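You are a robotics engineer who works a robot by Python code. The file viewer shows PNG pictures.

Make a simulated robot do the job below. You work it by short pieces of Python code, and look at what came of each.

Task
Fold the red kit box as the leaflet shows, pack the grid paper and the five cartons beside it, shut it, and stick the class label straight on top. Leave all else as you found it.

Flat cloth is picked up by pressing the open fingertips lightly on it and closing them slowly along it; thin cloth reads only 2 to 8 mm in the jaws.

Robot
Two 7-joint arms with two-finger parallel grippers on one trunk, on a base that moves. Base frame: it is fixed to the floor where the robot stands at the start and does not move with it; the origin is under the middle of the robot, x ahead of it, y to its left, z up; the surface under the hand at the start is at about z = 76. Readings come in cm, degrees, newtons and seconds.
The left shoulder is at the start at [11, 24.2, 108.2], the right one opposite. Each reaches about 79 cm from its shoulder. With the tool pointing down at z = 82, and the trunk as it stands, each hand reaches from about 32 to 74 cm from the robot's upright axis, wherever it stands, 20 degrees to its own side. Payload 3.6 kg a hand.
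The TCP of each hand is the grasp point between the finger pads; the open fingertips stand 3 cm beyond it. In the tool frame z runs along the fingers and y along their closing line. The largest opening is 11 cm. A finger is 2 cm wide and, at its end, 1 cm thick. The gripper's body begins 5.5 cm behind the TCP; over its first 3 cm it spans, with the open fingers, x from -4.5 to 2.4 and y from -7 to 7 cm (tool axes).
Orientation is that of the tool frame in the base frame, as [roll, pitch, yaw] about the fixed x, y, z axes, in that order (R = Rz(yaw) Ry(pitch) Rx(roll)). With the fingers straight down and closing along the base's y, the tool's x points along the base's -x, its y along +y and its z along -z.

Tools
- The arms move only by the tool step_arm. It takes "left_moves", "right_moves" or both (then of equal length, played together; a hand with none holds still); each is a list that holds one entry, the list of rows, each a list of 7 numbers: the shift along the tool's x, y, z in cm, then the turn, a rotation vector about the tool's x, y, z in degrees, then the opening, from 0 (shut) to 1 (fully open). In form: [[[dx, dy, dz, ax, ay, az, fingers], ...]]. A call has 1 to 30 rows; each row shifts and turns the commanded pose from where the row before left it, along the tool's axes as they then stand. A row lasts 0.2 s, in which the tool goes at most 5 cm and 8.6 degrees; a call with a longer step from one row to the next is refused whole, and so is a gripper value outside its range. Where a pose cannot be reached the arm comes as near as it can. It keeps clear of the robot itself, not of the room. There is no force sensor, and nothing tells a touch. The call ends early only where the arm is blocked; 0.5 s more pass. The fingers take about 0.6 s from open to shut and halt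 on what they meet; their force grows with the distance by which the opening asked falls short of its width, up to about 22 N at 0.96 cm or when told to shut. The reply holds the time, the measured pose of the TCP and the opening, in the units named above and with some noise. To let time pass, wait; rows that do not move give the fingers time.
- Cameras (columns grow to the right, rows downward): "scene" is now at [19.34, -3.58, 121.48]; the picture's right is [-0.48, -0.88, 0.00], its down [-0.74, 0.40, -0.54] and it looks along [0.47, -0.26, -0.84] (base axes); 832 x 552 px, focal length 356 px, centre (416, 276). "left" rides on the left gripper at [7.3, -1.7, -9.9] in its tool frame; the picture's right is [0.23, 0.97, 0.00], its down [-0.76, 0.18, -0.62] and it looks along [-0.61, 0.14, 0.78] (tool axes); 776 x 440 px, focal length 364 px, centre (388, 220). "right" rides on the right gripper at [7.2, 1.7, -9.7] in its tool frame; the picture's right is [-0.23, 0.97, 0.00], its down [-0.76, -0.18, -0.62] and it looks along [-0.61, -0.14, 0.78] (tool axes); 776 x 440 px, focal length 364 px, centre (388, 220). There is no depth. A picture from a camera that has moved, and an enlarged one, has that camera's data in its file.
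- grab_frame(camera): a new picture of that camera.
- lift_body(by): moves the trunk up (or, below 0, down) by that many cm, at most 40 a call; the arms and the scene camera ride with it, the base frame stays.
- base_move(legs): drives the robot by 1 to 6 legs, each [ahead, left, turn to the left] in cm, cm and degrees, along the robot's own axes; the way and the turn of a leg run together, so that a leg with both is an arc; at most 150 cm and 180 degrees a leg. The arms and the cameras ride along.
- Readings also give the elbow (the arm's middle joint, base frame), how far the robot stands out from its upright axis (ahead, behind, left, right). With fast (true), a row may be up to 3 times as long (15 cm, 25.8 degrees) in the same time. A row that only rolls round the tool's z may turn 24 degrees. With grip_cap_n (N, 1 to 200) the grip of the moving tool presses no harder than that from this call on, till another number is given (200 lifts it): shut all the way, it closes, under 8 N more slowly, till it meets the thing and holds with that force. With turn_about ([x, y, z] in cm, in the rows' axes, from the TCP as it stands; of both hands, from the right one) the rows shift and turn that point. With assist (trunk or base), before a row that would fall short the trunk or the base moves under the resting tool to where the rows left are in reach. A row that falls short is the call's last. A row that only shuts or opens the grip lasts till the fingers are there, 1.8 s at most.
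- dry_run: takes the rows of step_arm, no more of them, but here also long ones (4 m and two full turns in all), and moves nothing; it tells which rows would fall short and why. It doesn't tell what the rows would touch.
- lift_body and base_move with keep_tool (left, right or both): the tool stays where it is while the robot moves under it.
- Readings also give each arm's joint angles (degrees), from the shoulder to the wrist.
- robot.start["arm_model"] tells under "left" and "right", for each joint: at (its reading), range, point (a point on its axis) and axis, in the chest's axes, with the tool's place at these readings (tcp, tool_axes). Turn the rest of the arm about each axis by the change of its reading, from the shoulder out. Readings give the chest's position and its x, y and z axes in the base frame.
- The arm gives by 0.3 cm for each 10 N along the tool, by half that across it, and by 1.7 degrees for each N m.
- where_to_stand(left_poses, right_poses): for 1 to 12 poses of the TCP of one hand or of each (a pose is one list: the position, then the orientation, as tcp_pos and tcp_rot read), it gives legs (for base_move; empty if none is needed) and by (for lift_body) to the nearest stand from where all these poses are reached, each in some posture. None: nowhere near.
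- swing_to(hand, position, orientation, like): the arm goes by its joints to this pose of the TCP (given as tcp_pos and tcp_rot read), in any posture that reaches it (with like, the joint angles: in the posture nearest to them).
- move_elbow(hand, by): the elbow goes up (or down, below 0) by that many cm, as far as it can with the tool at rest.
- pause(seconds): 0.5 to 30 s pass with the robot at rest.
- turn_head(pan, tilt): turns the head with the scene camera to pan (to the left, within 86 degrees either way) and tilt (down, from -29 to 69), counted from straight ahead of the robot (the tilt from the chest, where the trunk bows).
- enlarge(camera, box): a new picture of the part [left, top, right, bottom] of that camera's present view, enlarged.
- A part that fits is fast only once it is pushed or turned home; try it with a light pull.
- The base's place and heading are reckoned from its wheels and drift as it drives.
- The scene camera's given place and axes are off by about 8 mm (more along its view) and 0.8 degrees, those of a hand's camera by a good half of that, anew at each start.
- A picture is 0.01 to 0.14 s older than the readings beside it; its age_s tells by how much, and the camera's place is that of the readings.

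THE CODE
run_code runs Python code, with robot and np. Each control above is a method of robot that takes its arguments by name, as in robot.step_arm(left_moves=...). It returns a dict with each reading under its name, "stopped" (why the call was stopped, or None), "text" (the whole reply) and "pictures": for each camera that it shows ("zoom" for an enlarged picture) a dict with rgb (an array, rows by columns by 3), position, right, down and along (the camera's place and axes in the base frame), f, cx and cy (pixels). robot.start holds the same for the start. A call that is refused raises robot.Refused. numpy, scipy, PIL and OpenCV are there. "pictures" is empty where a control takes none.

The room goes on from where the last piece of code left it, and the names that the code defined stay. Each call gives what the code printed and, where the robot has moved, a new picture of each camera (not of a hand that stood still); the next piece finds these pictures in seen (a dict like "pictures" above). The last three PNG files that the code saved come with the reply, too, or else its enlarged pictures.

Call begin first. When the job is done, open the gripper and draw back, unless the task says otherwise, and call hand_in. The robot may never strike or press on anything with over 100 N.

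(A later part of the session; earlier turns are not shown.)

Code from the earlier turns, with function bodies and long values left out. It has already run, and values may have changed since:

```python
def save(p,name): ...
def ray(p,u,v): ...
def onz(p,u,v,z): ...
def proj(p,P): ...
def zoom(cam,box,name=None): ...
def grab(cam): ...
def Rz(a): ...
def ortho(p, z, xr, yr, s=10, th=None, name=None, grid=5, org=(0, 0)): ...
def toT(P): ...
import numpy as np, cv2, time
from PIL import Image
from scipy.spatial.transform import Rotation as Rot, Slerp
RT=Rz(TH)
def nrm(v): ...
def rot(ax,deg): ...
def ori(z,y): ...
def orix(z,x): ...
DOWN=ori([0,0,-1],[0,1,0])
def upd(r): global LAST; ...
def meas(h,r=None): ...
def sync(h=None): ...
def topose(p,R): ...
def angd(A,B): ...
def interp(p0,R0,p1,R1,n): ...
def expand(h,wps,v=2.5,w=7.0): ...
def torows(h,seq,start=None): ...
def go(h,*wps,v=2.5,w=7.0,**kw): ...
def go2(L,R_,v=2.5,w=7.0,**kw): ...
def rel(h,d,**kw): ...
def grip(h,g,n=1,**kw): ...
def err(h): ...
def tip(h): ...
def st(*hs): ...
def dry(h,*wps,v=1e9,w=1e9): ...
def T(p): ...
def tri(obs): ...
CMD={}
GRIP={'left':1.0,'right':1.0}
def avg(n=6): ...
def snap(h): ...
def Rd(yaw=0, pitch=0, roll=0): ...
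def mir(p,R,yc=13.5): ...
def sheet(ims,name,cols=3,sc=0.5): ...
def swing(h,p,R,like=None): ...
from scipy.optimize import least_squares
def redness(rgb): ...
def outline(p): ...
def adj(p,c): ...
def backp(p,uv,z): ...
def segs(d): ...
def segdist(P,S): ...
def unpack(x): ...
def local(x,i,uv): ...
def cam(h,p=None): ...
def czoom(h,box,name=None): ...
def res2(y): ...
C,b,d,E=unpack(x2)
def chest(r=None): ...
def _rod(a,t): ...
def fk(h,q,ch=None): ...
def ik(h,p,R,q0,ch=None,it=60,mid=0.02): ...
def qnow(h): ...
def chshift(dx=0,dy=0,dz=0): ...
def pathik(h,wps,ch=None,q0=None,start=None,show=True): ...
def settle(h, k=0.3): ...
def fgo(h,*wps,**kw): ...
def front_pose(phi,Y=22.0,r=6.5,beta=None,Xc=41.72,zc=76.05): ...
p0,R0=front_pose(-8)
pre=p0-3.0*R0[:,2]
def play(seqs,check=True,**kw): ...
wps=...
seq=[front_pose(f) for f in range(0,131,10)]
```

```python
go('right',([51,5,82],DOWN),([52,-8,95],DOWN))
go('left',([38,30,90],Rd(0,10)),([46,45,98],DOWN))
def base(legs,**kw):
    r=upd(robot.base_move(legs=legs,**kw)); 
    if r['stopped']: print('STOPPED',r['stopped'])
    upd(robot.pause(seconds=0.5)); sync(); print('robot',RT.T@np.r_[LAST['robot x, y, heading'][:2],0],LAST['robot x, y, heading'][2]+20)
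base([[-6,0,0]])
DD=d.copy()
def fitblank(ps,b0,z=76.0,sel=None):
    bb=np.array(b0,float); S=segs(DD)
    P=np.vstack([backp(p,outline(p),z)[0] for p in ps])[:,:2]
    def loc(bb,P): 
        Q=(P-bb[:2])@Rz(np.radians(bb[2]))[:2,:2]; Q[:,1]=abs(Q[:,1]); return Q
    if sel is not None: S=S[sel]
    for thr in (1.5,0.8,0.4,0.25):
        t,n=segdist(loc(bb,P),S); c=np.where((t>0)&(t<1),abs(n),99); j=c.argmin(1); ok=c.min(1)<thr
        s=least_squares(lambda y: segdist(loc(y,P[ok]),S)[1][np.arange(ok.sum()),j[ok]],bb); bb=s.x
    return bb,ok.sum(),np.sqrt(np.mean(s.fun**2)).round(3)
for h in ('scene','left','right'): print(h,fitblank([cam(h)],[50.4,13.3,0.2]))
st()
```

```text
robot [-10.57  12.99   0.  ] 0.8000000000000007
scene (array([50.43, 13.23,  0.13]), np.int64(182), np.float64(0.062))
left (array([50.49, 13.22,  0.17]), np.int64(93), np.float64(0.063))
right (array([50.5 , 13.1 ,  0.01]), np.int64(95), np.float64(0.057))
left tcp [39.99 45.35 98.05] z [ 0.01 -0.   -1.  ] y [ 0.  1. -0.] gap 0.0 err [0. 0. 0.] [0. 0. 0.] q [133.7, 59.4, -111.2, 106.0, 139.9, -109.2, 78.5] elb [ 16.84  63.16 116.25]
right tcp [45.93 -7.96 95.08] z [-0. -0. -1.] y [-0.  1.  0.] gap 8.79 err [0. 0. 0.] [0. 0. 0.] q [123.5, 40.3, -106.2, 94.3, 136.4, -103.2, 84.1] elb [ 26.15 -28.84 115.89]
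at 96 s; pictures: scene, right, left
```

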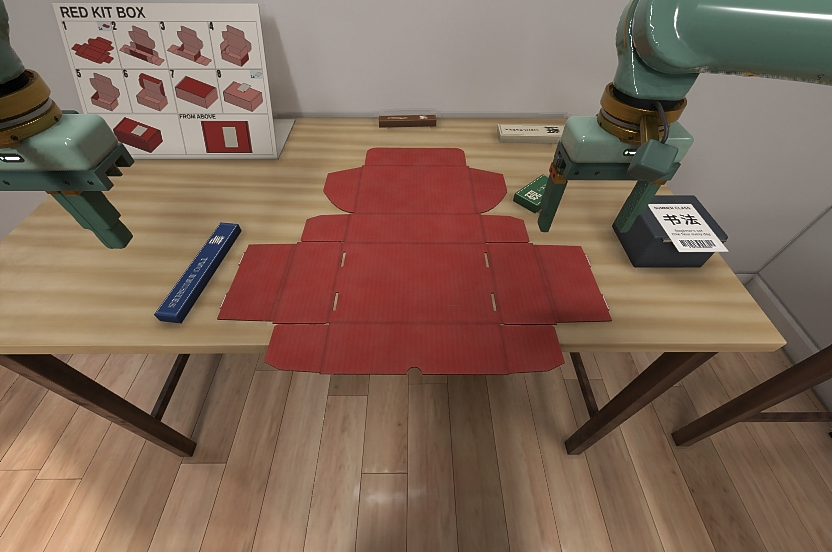

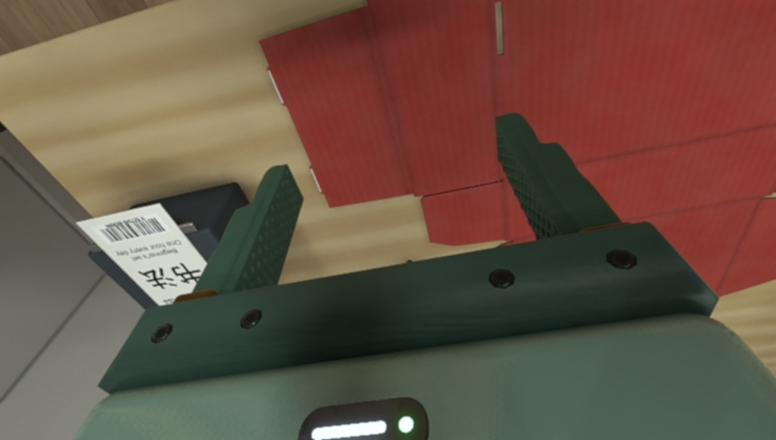

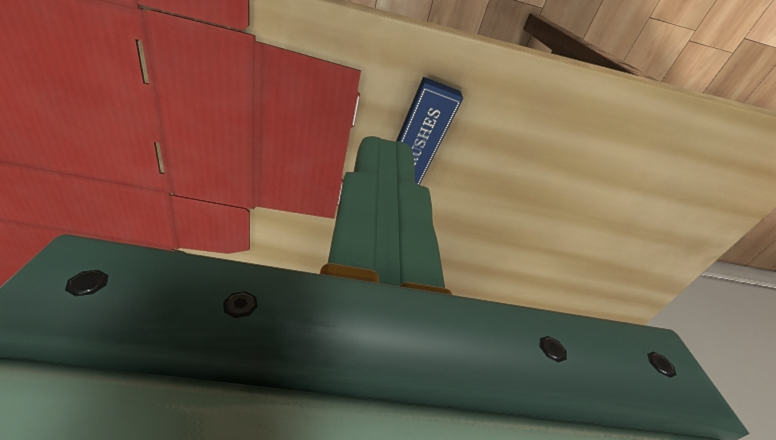

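```python
fgo('right',([51,5,90],DOWN,0.8)); fgo('right',([51,5,84],DOWN)); fgo('right',([51,5,81],DOWN)); fgo('right',([51,5,80],DOWN))
for z in (79.3,79.05,78.85):
    go('right',([51,5,z],DOWN)); print(z,meas('right')[0],*err('right'))
fgo('left',([36,28,90],Rd(0,10)),v=3.5); fgo('left',([29.5,22,81],Rd(0,15)),v=3.5)
wps=[([29.5,22,75.5],Rd(0,30)),(p0-1.5*R0[:,2],R0),(p0,R0)]
seq=[front_pose(f) for f in range(0,131,10)]
print(dry('left',*wps,*seq))
fgo('left',*wps); st()
```

```text
79.3 [51.    5.09 79.27] [-0.    0.09 -0.03] [-0.  -0.3 -0. ]
79.05 [50.98  5.07 79.27] [-0.02  0.07  0.22] [-0.  -0.4 -0.1]
78.85 [50.99  5.08 79.27] [-0.01  0.08  0.42] [-0.  -0.3 -0.1]
every row is in reach
left tcp [32.   21.75 74.5 ] z [ 0.82  0.01 -0.57] y [-0.01  1.    0.  ] gap 0.0 err [ 0.03 -0.18 -0.12] [ 0.04 -0.21  0.27] q [79.4, 22.4, -120.5, 127.7, 44.2, -129.9, 164.1] elb [26.86 46.92 93.99]
right tcp [50.99  5.07 79.26] z [ 0. -0. -1.] y [ 0.  1. -0.] gap 8.76 err [-0.01  0.07  0.41] [-0.  -0.2 -0.1] q [102.0, 14.2, -105.8, 67.6, 119.6, -87.8, 79.5] elb [ 32.28 -15.71 106.23]
at 108 s; pictures: scene, right, left
```

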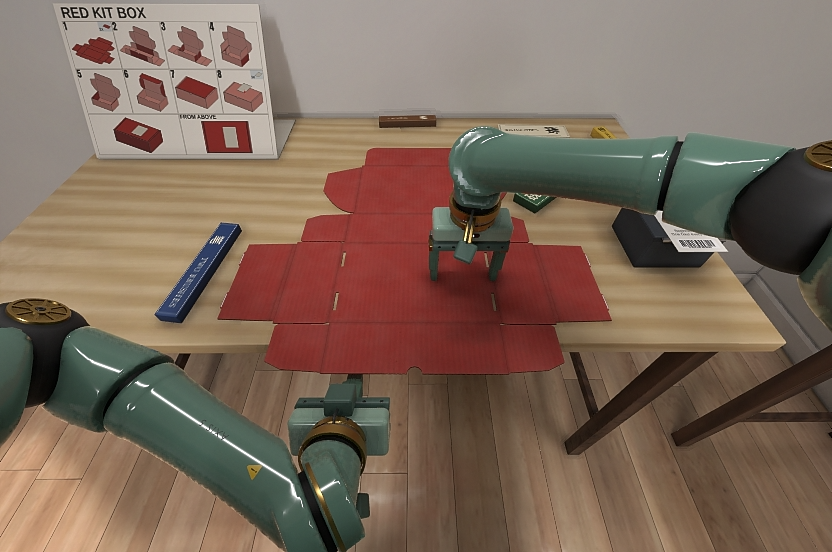

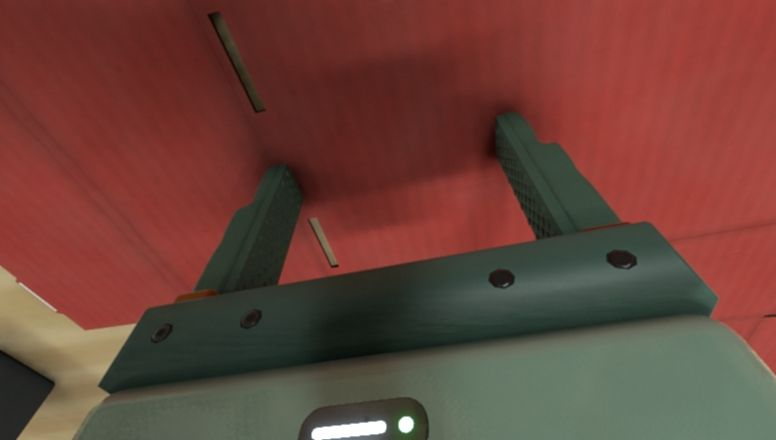

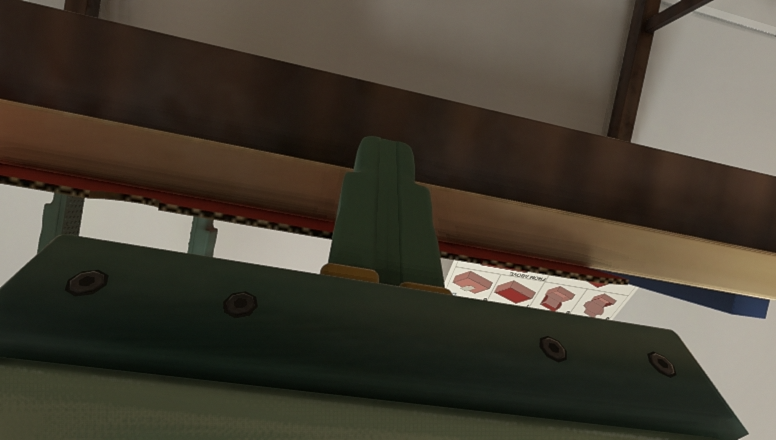

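```python
go('left',*[front_pose(f) for f in range(-5,46,5)],v=1.5); st()
a=grab('scene')
go('left',*[front_pose(f) for f in range(50,91,5)],v=1.5); st()
save(a,'z0.png')
```

```text
left tcp [34.15 21.81 81.87] z [ 0.76 -0.   -0.65] y [0.01 1.   0.  ] gap 0.0 err [ 0.04 -0.19  0.13] [ 0.07  0.4  -0.32] q [72.9, 29.5, -95.1, 135.7, 55.3, -132.7, 144.4] elb [25.03 50.36 92.85]
right tcp [51.1   5.05 79.37] z [ 0.01  0.01 -1.  ] y [0.01 1.   0.01] gap 8.76 err [0.1  0.05 0.52] [ 0.5 -0.3 -0.6] q [101.9, 14.3, -105.6, 67.2, 119.6, -87.4, 79.4] elb [ 32.23 -15.54 106.43]
left tcp [40.35 21.96 85.76] z [ 0.09 -0.   -1.  ] y [ 0.01  1.   -0.  ] gap 0.0 err [-0.01 -0.04  0.31] [-0.2  -0.1  -0.42] q [87.3, 26.3, -75.9, 105.6, 113.8, -121.9, 116.4] elb [ 28.8   49.11 100.22]
right tcp [51.    5.06 79.32] z [ 0.01 -0.   -1.  ] y [ 0.01  1.   -0.  ] gap 8.75 err [-0.    0.06  0.47] [-0.1 -0.4 -0.5] q [101.9, 14.1, -105.8, 67.3, 119.4, -87.6, 79.7] elb [ 31.85 -15.38 106.42]
at 112 s; pictures: scene, left, z0.png
```

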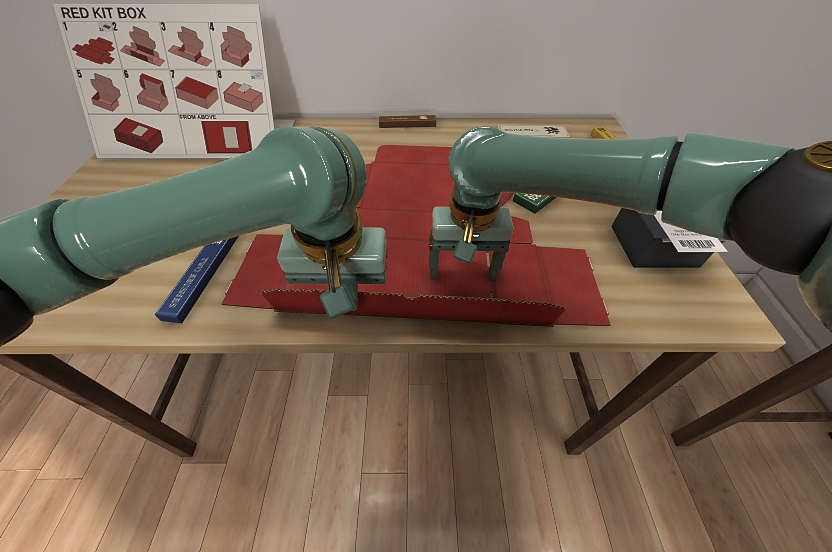

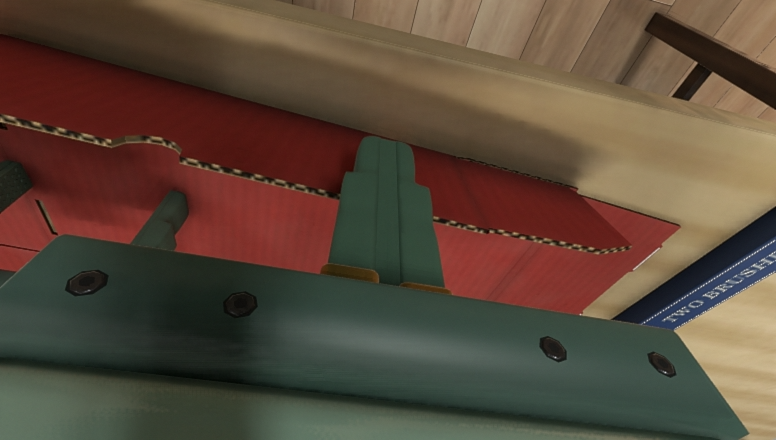

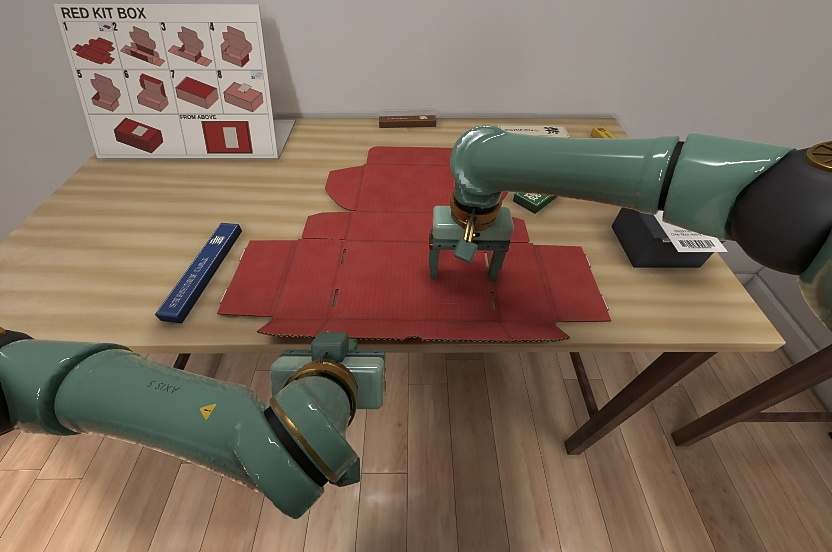

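```python
model_src=r'''
ZT=76.0; TK=0.25
def boxmodel(s):
    # s: X,Y,yaw, angles in degrees (0 flat). Panels' mid-planes, in table frame.
    g=lambda k: s.get(k,0.0)
    R0=rot([0,0,1],s['yaw'])@rot([0,1,0],g('pitch'))@rot([1,0,0],g('roll')); o=np.array([s['X'],s['Y'],ZT+TK/2+g('dz')])
    out={}; fr={}
    def sub(F,pt,ax,ang):
        R,t=F; Q=rot(ax,ang); pt=np.array([pt[0],pt[1],0.0]); return R@Q, t+R@(pt-Q@pt)
    def put(n,F,poly): fr[n]=F; out[n]=np.array([F[0]@np.array([a,b,0.0])+F[1] for a,b in poly])
    B=(R0,o); put('base',B,[(-8.7,-13.35),(8.7,-13.35),(8.7,13.35),(-8.7,13.35)])
    F=sub(B,(-8.7,0),[0,1,0],g('f')); put('f',F,[(-8.7,-13.05),(-8.7,13.05),(-17.03,13.05),(-17.03,1.1),(-16,0),(-17.03,-1.1),(-17.03,-13.05)])
    K=sub(B,(8.7,0),[0,-1,0],g('b')); put('b',K,[(8.7,-13.05),(8.7,13.05),(17.05,13.05),(17.05,-13.05)])
    Ld=sub(K,(17.05,0),[0,-1,0],g('lid')); put('lid',Ld,[(17.05,-12.25),(17.05,12.25),(33.9,12.25),(33.9,-12.25)])
    Tk=sub(Ld,(33.9,0),[0,-1,0],g('tuck')); put('tuck',Tk,[(33.9,-11.8),(33.9,11.8),(39.6,11.8),(41.2,11.1),(41.8,9.6),(41.8,-9.6),(41.2,-11.1),(39.6,-11.8)])
    for n,k in (('L',1),('R',-1)):
        E=sub(F,(0,13.05*k),[k,0,0],g('fe'+n)); put('fe'+n,E,[(-9.0,13.05*k),(-9.0,21.3*k),(-15.2,21.3*k),(-16.4,18.7*k),(-16.8,13.05*k)])
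        E=sub(K,(0,13.05*k),[k,0,0],g('be'+n)); put('be'+n,E,[(9.0,13.05*k),(9.0,21.3*k),(15.2,21.3*k),(16.4,18.7*k),(16.8,13.05*k)])
        E=sub(Ld,(0,12.25*k),[k,0,0],g('d'+n)); put('d'+n,E,[(17.2,12.25*k),(17.5,13.8*k),(19.0,16.0*k),(21.3,17.9*k),(24.3,19.65*k),(30.7,19.65*k),(33.3,12.25*k)])
        W=sub(B,(0,13.35*k),[k,0,0],g('s'+n)); put('s'+n,W,[(-8.8,13.35*k),(8.8,13.35*k),(8.8,21.7*k),(-8.8,21.7*k)])
        Sp=sub(W,(0,21.7*k),[k,0,0],g('p'+n)); put('p'+n,Sp,[(-8.45,21.7*k),(8.45,21.7*k),(8.45,22.35*k),(-8.45,22.35*k)])
        I=sub(Sp,(0,22.35*k),[k,0,0],g('i'+n)); put('i'+n,I,[(-8.45,22.35*k),(8.45,22.35*k),(8.2,30.53*k),(6.3,30.53*k),(6.1,30.85*k),(3.1,30.85*k),(2.9,30.53*k),(-2.9,30.53*k),(-3.1,30.85*k),(-6.1,30.85*k),(-6.3,30.53*k),(-8.2,30.53*k)])
        for j in (1,-1): put('slot%s%d'%(n,j),B,[(2.9*j,12.45*k),(6.4*j,12.45*k),(6.4*j,12.95*k),(2.9*j,12.95*k)])
    return out,fr
def bpt(s,panel,u,v,w=0.0):
    R,t=boxmodel(s)[1][panel]; return R@np.array([u,v,w],float)+t
def overlay(p,s,name=None,only=None,col=(0,255,255)):
    im=p['rgb'].copy()
    for n,P in boxmodel(s)[0].items():
        if only and n not in only: continue
        for a,b in zip(P,np.roll(P,-1,0)):
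            if min((a-p['position'])@p['along'],(b-p['position'])@p['along'])<1: continue
            A,B_=((proj(p,np.array([a,b]))-0.5)*16).round().astype(int)
            cv2.line(im,tuple(int(i) for i in A),tuple(int(i) for i in B_),col,1,cv2.LINE_AA,4)
    if name: Image.fromarray(im).save(name)
    return im
def fitpts(s,keys,obs):
    # obs: (picture,panel,u,v,(col,row))
    def f(y):
        t=dict(s); t.update(zip(keys,y)); fr=boxmodel(t)[1]
        return np.concatenate([proj(p,fr[n][0]@np.array([u,v,0.0])+fr[n][1])-np.array(c) for p,n,u,v,c in obs])
    r=least_squares(f,[s.get(k,0.0) for k in keys]); t=dict(s); t.update({k:round(float(v),2) for k,v in zip(keys,r.x)})
    print({k:t[k] for k in keys},'res',r.fun.round(1)); return t
'''
exec(model_src)
go('left',*[front_pose(f) for f in range(85,44,-10)],v=1.5)
go('left',([30,26,88],Rd(0,25)),([36,42,98],Rd(0,0)),v=3)
Zs=czoom('scene',[200,130,640,422])
bb=fitblank([Zs],[50.6,13.3,-3],sel=[0,1,2,3,4,5,8,9,10,11,12]); print(bb)
BX=dict(X=bb[0][0],Y=bb[0][1],yaw=bb[0][2],f=60)
overlay(Zs,BX,'z0.png');
```

```text
(array([51.43, 13.16, -3.28]), np.int64(230), np.float64(0.06))
at 117 s; pictures: scene, left, z0.png
```

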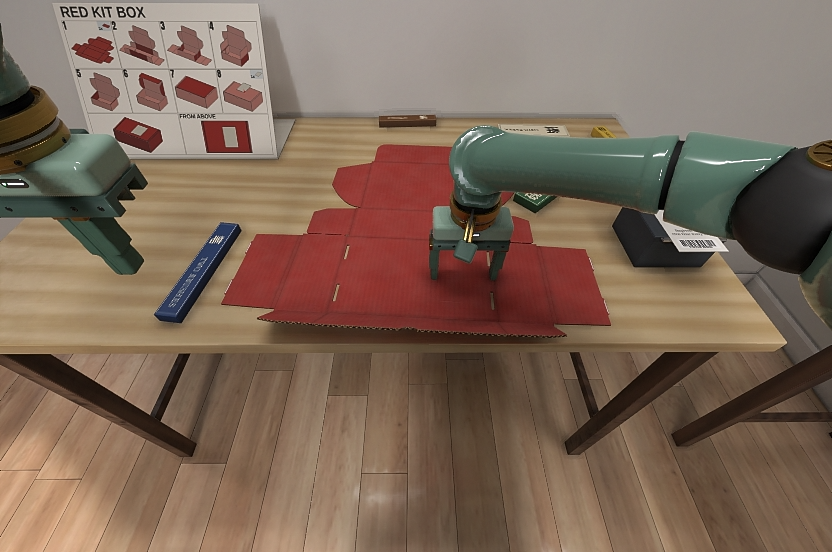

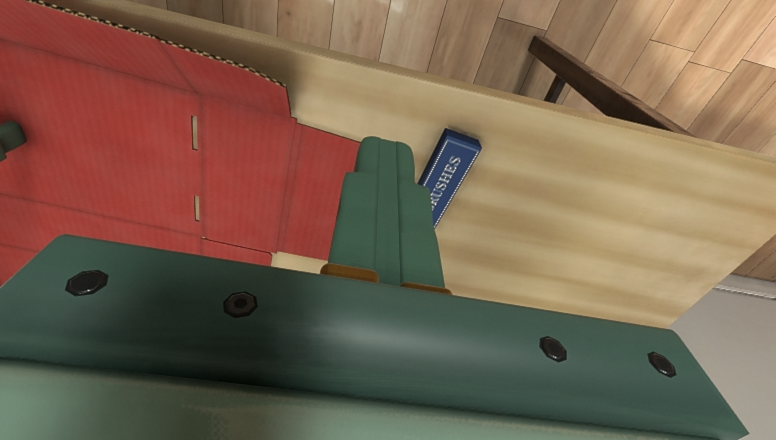

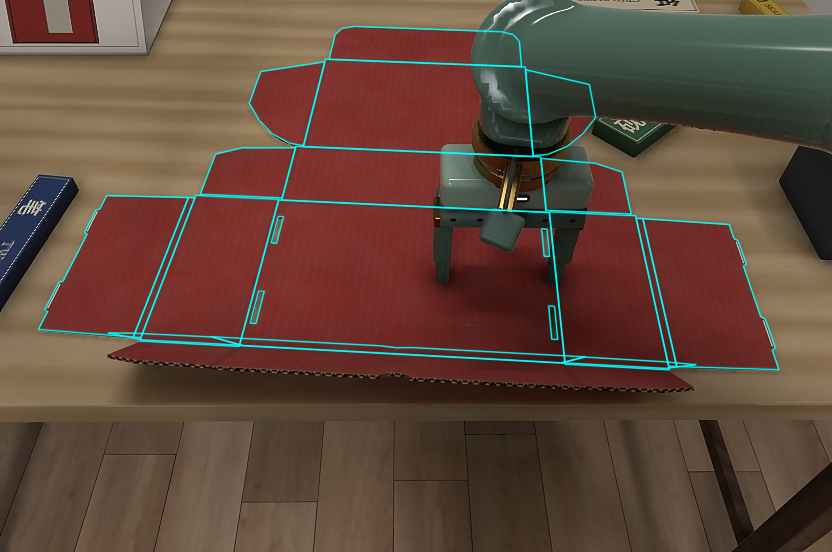

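```python
BX=fitpts(BX,['f'],[(Zs,'feL',-15.2,21.3,(108,356)),(Zs,'feR',-15.2,-21.3,(693,389))])
upd(robot.pause(seconds=10))
Zs=czoom('scene',[200,130,640,422]); overlay(Zs,BX,'z0.png',only=['f','feL','feR']);
# angle actually reached before
print(np.degrees(np.arctan2(6.5,-( (40.35+1.0+0.27+0.15)-bpt(BX,'base',-8.7,8)[0]))))
```

```text
{'f': 44.86} res [-1.4  0.3  2.1 -0.1]
77.55900046101841
at 127 s; pictures: scene, z0.png
```

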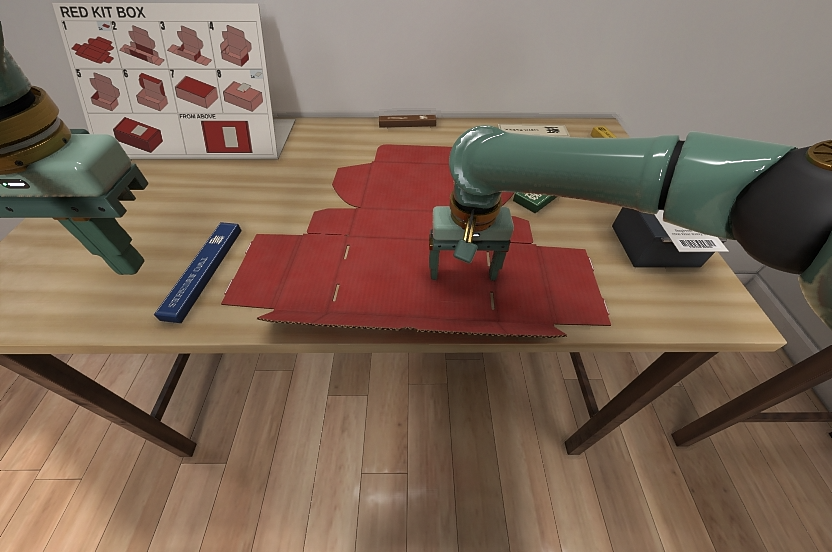

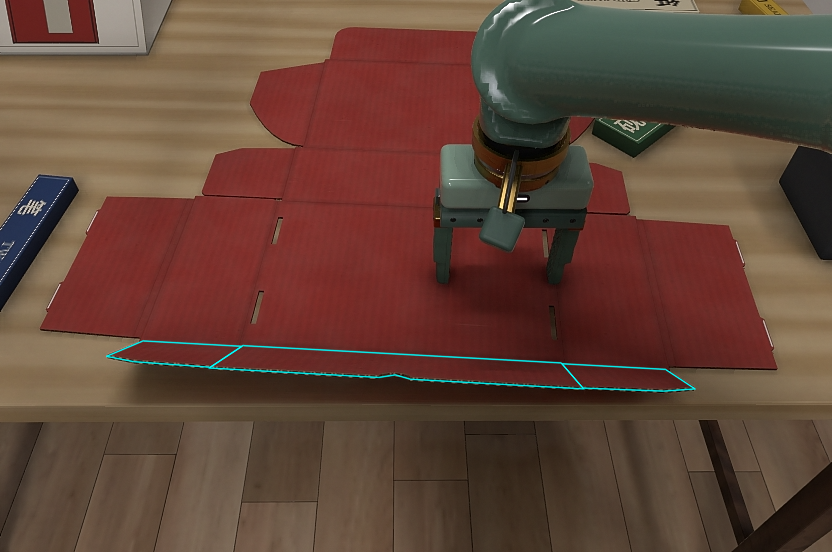

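```python
def Rb(s,yaw=0,pitch=0,roll=0): return Rd(yaw+s['yaw'],pitch,roll)
def hold(h,P,R,g,z=78.8,via=None):
    P=np.array(P,float)
    fgo(h,*(via or []),([P[0],P[1],83],R,g),v=3.5,w=8); fgo(h,([P[0],P[1],80.2],R))
    go(h,([P[0],P[1],79.3],R),([P[0],P[1],z],R),v=0.5); print('hold',h,meas(h)[0],*err(h))
def push_pose(s,panel,u,v,R,side=-1,clear=0.0,half=(1.0,1.0)):
    Rp,t=boxmodel(s)[1][panel]; n=Rp[:,2]*side; P=Rp@np.array([u,v,0.0])+t
    sup=half[0]*abs(n@R[:,0])+half[1]*abs(n@R[:,1])
    return P+n*(TK/2+sup+clear)-3*R[:,2],R
def S_(**kw): t=dict(BX); t.update(kw); return t
go('right',([51,5,82],None))
P=bpt(BX,'base',2.0,0)
hold('right',P,Rb(BX,180),1.0,via=[([53,8,88],Rd(60)),([53,10,88],Rd(120))])
st('right')
Rl=Rb(BX,0,52)
seq=[push_pose(S_(f=f),'f',-14.5,0,Rl) for f in range(35,141,15)]
for q in seq: print(q[0])
wps=[([32,25,90],Rd(0,25)),(seq[0][0]+[-2,0,3],Rl)]
print(dry('left',*wps,*seq))
```

```text
hold right [53.5  13.2  79.33] [0.08 0.15 0.53] [-0.01 -0.2  -0.12]
right tcp [53.5  13.2  79.33] z [ 0. -0. -1.] y [-0.06 -1.    0.  ] gap 10.93 err [0.08 0.15 0.53] [-0.01 -0.2  -0.12] q [89.4, -5.0, -77.4, 40.5, 103.0, -105.5, -98.5] elb [ 31.27  -4.99 100.63]
[35.   14.1  80.38]
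[35.82 14.05 81.71]
[37.02 13.98 82.8 ]
[38.53 13.9  83.53]
[40.22 13.8  83.81]
[41.96 13.7  83.57]
[43.56 13.61 82.82]
[44.61 13.55 81.96]
every row is in reach
at 135 s; pictures: scene, right
```

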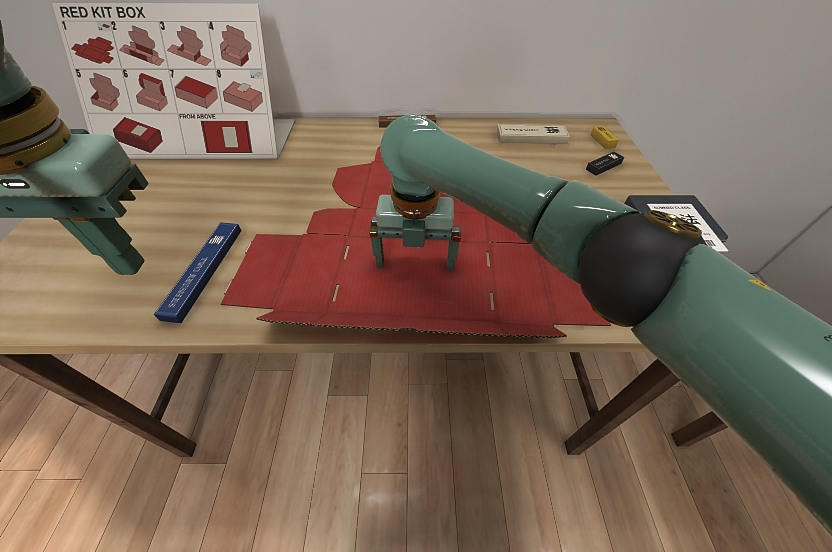

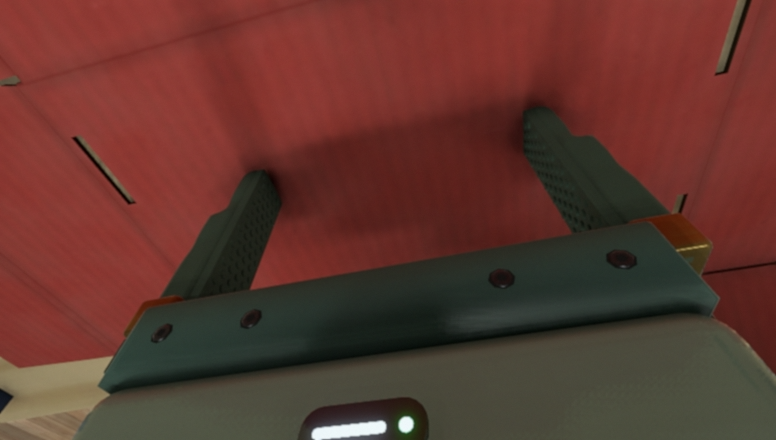

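```python
fgo('left',([32,25,90],Rd(0,25)),v=3.5); fgo('left',(seq[0][0]+[-3,0,2],Rl),v=3); fgo('left',seq[0])
go('left',*[push_pose(S_(f=f),'f',-14.3,0,Rl) for f in range(40,126,5)]); st()
a=cam('scene'); overlay(czoom('scene',[250,170,590,395]),S_(f=125),'z0.png')
go('left',*[push_pose(S_(f=f),'f',-14.3,0,Rl) for f in range(120,64,-10)])
go('left',([31,22,88],Rd(0,30)),([34,40,96],Rd(0,0)),v=3)
Zs=czoom('scene',[200,130,640,422])
bb=fitblank([Zs],[BX['X'],BX['Y'],BX['yaw']],sel=[0,1,2,3,4,5,8,9,10,11,12]); print(bb)
BX.update(X=bb[0][0],Y=bb[0][1],yaw=bb[0][2],f=90)
overlay(Zs,BX,'z1.png');
```

```text
DRY 0 left hand would fall short: row 5 (row 5: the arm would meet the robot's body; short by 1.4 cm and 3.0 degrees; another posture of the arm reaches the last pose; with assist the robot looks for a place from which the rows are in reach)
Traceback (most recent call last):
  File "code25", line 1, in <module>
    fgo('left',([32,25,90],Rd(0,25)),v=3.5); fgo('left',(seq[0][0]+[-3,0,2],Rl),v=3); fgo('left',seq[0])
                                             ~~~^^^^^^^^^^^^^^^^^^^^^^^^^^^^^^^^^^^^
  File "code16", line 5, in fgo
    r=go(h,*wps,**kw); e,w=err(h)
  File "code18", line 10, in play
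    if not t.startswith('every'): print('DRY',i,t); raise RuntimeError('would fall short')
                                                    ^^^^^^^^^^^^^^^^^^^^^^^^^^^^^^^^^^^^^^
RuntimeError: would fall short
at 137 s; pictures: scene, left
```

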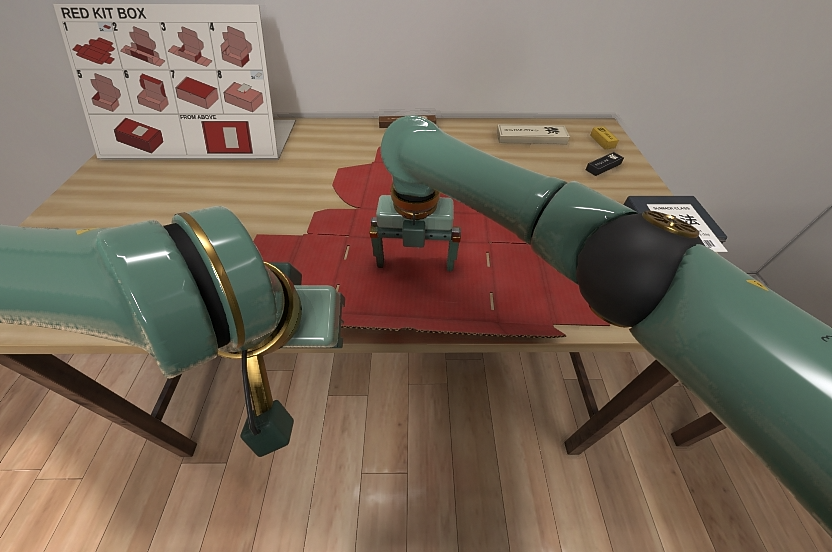

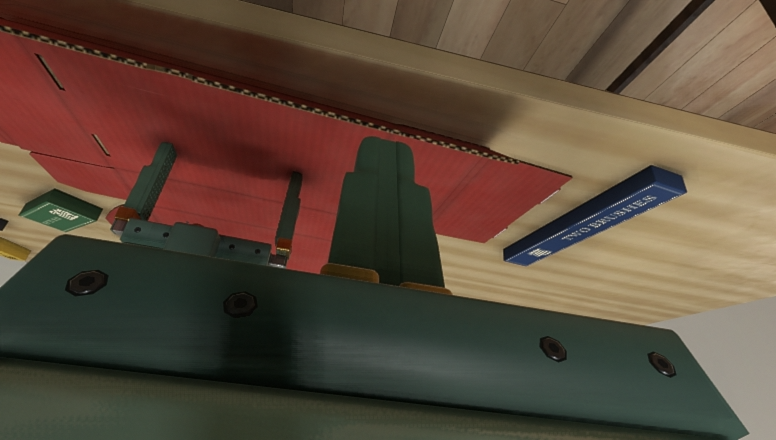

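```python
Rl=Rb(BX,0,42); vv=2.5
p1,_=push_pose(S_(f=35),'f',-14.3,vv,Rl); print(p1)
wps=[([33,19,84],Rb(BX,0,30)),(p1+[-1.0,0,0.5],Rl),(p1,Rl)]
print(dry('left',*wps,v=2.5,w=7))
fgo('left',*wps)
go('left',*[push_pose(S_(f=f),'f',-14.3,vv,Rl) for f in range(40,126,5)]); st()
overlay(czoom('scene',[250,170,590,395]),S_(f=125),'z0.png')
go('left',*[push_pose(S_(f=f),'f',-14.3,vv,Rl) for f in range(120,64,-10)])
go('left',([34,24,90],Rd(0,25)),([34,40,96],Rd(0,0)),v=3)
Zs=czoom('scene',[200,130,640,422])
bb=fitblank([Zs],[BX['X'],BX['Y'],BX['yaw']],sel=[0,1,2,3,4,5,8,9,10,11,12]); print(bb)
BX.update(X=bb[0][0],Y=bb[0][1],yaw=bb[0][2],f=90)
overlay(Zs,BX,'z1.png');
```

```text
[35.68 16.57 80.67]
every row is in reach
left tcp [43.66 16.17 83.14] z [ 0.67 -0.04 -0.75] y [ 0.06  1.   -0.  ] gap 0.0 err [-0.14  0.07 -0.  ] [-0.14  0.21 -0.15] q [79.9, 20.2, -84.9, 112.7, 61.8, -111.5, 120.0] elb [28.44 45.72 95.48]
right tcp [53.54 13.22 79.33] z [ 0.01 -0.   -1.  ] y [-0.06 -1.    0.  ] gap 10.98 err [0.11 0.18 0.53] [-0.03 -0.5  -0.12] q [89.4, -4.9, -77.4, 40.5, 102.7, -105.3, -98.4] elb [ 31.33  -5.14 100.69]
(array([51.48, 13.21, -3.57]), np.int64(148), np.float64(0.066))
at 147 s; pictures: scene, left, z0.png, z1.png
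```

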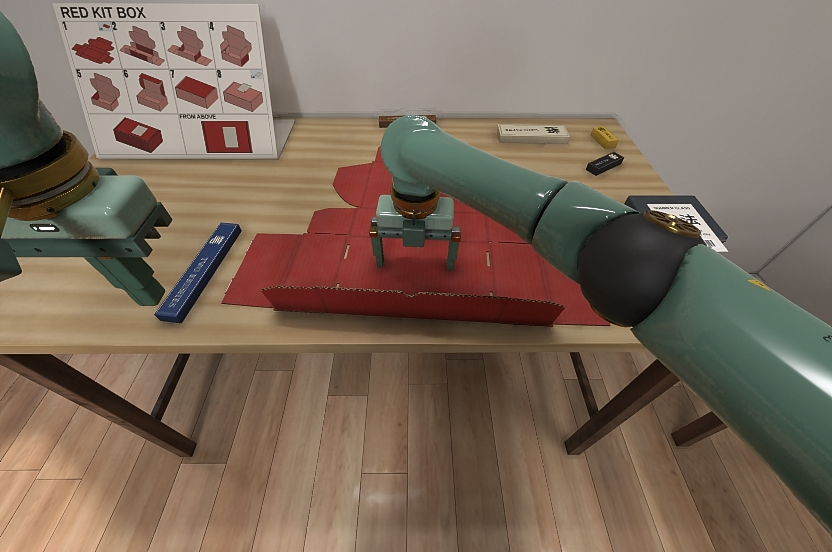

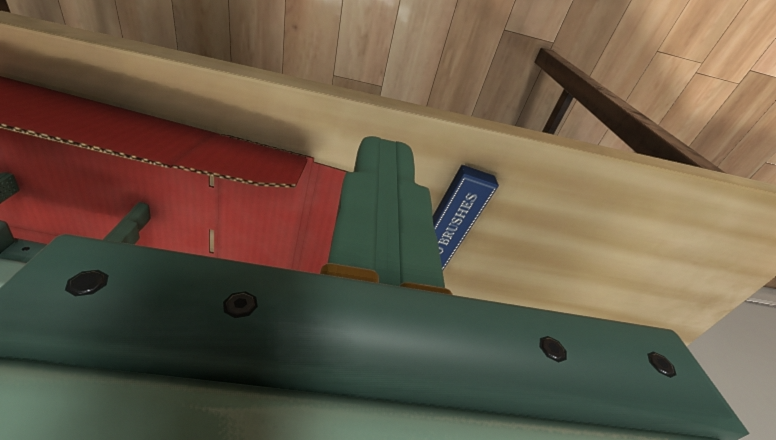

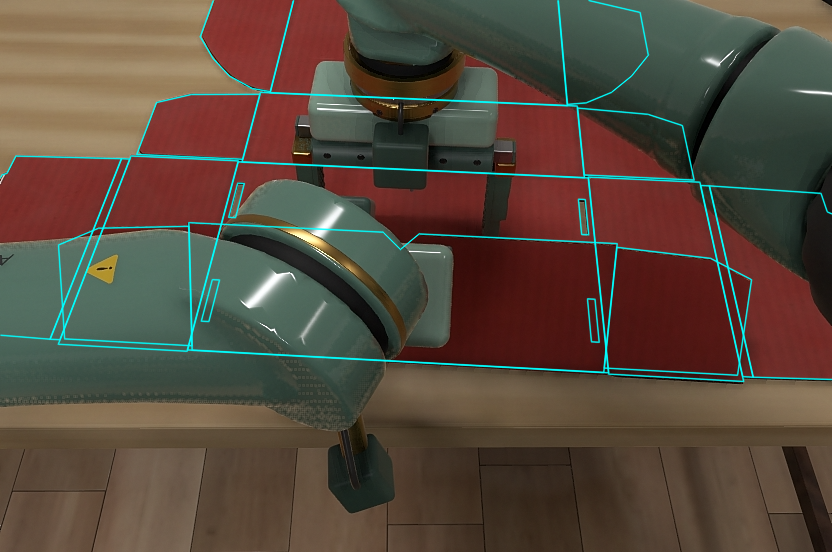

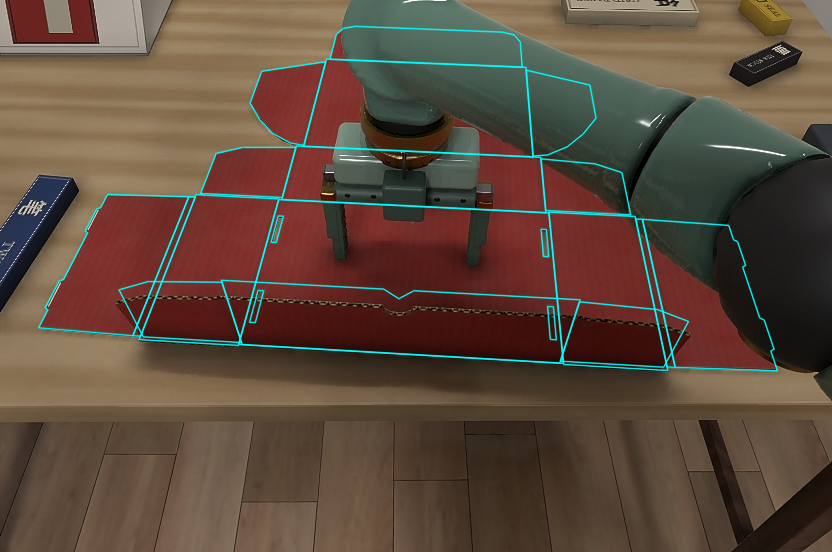

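```python
BX=fitpts(BX,['f'],[(Zs,'feL',-15.2,21.3,(117,303)),(Zs,'feR',-15.2,-21.3,(690,335))])
p1,_=push_pose(S_(f=68),'f',-14.3,vv,Rl)
fgo('left',([34,24,90],Rd(0,25)),(p1+[-1.5,0,1],Rl),(p1,Rl),v=3)
go('left',*[push_pose(S_(f=f),'f',-14.3,vv,Rl) for f in list(range(75,136,5))+[139]]); st()
overlay(czoom('scene',[250,170,590,395]),S_(f=139),'z0.png')
go('left',*[push_pose(S_(f=f),'f',-14.3,vv,Rl) for f in range(130,74,-10)])
go('left',([35,24,91],Rd(0,25)),([34,40,96],Rd(0,0)),v=3)
Zs=czoom('scene',[200,130,640,422])
bb=fitblank([Zs],[BX['X'],BX['Y'],BX['yaw']],sel=[0,1,2,3,4,5,8,9,10,11,12]); print(bb)
BX.update(X=bb[0][0],Y=bb[0][1],yaw=bb[0][2],f=90)
overlay(Zs,BX,'z1.png');
```

```text
{'f': 80.07} res [-2.7 -0.8  1.2 -0.3]
left tcp [44.79 16.11 82.34] z [ 0.67 -0.04 -0.74] y [ 0.06  1.   -0.  ] gap 0.0 err [-0.28  0.01  0.2 ] [-0.14  0.11 -0.05] q [79.4, 19.8, -85.0, 109.7, 59.6, -108.3, 117.6] elb [27.88 45.42 95.54]
right tcp [53.52 13.22 79.33] z [ 0.01 -0.   -1.  ] y [-0.06 -1.    0.  ] gap 10.99 err [0.09 0.18 0.53] [-0.02 -0.3  -0.22] q [89.9, -4.9, -79.2, 40.2, 103.9, -104.2, -98.8] elb [ 31.18  -5.12 100.96]
(array([51.47, 13.21, -3.58]), np.int64(149), np.float64(0.066))
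at 157 s; pictures: scene, z0.png, z1.png
```

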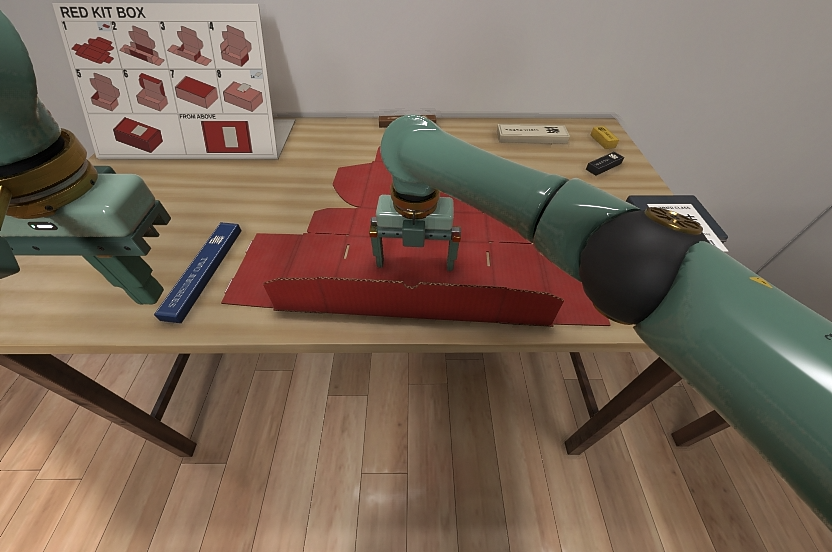

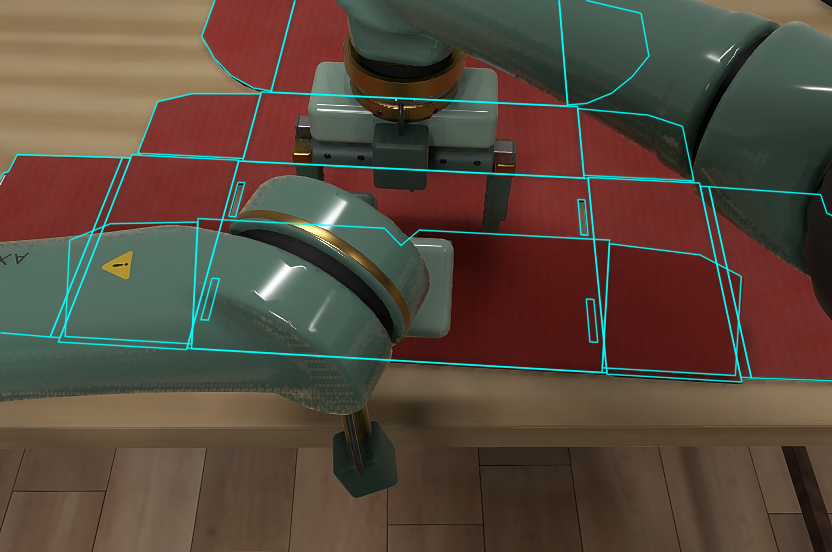

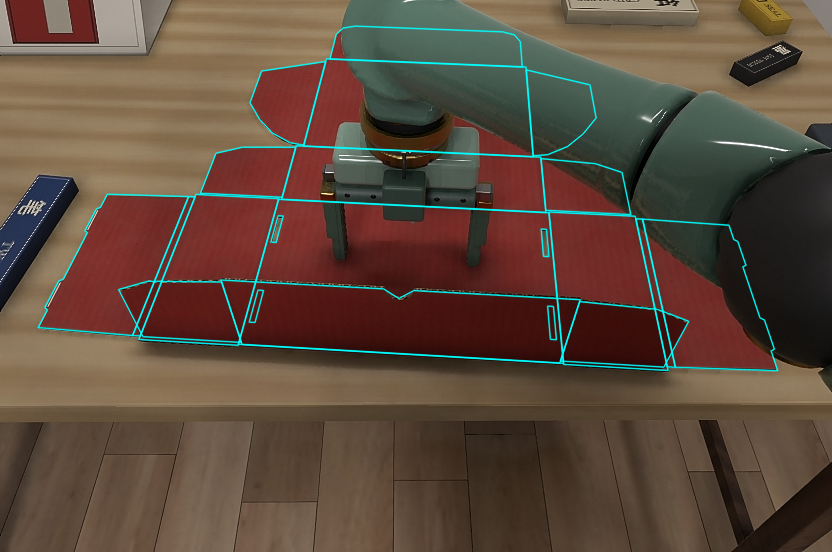

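```python
BX['f']=90.5
hand_src=r'''
def handboxes(h,gap):
    sg=-1 if h=='left' else 1; g=gap/2; I=np.eye(3); B=[]
    def add(n,lo,hi,R=I): lo=np.array(lo,float);hi=np.array(hi,float); B.append((n,(lo+hi)/2,abs(hi-lo)/2,R))
    for k in (1,-1):
        add('tip',[-1,k*g,0],[1,k*(g+1.0),3]); add('fin',[-1,k*g,-5.5],[1,k*(g+1.5),0]); add('slide',[-1.3,k*g,-7.2],[1.3,k*(g+1.6),-4.8])
    add('rail',[-2.4,-6.3,-8.0],[2.4,6.3,-5.5]); add('motor',[-4.5,-2.2,-10.5],[-2.4,2.2,-5.5])
    add('house',[-3.3,-6.3,-12.0],[3.3,6.3,-8.0]); add('flange',[-4,-4,-16],[4,4,-12]); add('wrist',[-4.3,-4.3,-23.5],[4.3,4.3,-16])
    A=np.stack([nrm([-sg*0.23,0.97,0]),nrm([-0.76,-sg*0.18,-0.62]),nrm([-0.61,-sg*0.14,0.78])],1)
    B.append(('cam',np.array([7.3,sg*1.7,-9.9])-A[:,2]*1.3,np.array([1.9,1.9,1.4]),A))
    add('mount',[4,sg*0.7,-14.5],[8,sg*2.3,-12.5])
    return B
_CO=np.array([[a,b,c] for a in (-1,1) for b in (-1,1) for c in (-1,1)],float)
_ED=[(i,j) for i in range(8) for j in range(i) if abs(_CO[i]-_CO[j]).sum()==2]
def drawhand(im,p,h,pose=None,gap=None,col=(255,255,0)):
    t,R=pose or meas(h); gap=LAST[h+'_finger_gap'] if gap is None else gap
    for n,c,hs,A in handboxes(h,gap):
        P=((_CO*hs)@A.T+c)@R.T+t; uv=((proj(p,P)-0.5)*16).round().astype(int)
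        for i,j in _ED: cv2.line(im,tuple(int(a) for a in uv[i]),tuple(int(a) for a in uv[j]),col,1,cv2.LINE_AA,4)
    return im
'''
exec(hand_src)
go('right',([CMD['right'][0][0],CMD['right'][0][1],84],None)); fgo('right',([50,0,95],Rd(110)),([44,-18,100],Rd(40)),v=3.5)
fgo('left',([45,20,102],Rd(-90,0,0),0.6),v=3.5)
upd(robot.turn_head(pan=5,tilt=25))
def zoomat(camn,P,half,name=None):
    p=cam(camn); u,v=proj(p,P); H,W=p['rgb'].shape[:2]; hv=half*H/W
    u=np.clip(u,half,W-half); v=np.clip(v,hv,H-hv)
    return czoom(camn,[u-half,v-hv,u+half,v+hv],name)
z=zoomat('scene',meas('left')[0]+[0,0,10],230); Image.fromarray(drawhand(z['rgb'].copy(),z,'left')).save('z0.png')
fgo('left',([47,18,103],Rd(0,0,0),0.6),v=3.5)
z=zoomat('scene',meas('left')[0]+[0,0,10],230); Image.fromarray(drawhand(z['rgb'].copy(),z,'left')).save('z1.png')
upd(robot.turn_head(pan=0,tilt=48))
```

```text
at 171 s; pictures: scene, right, left, z0.png, z1.png
```

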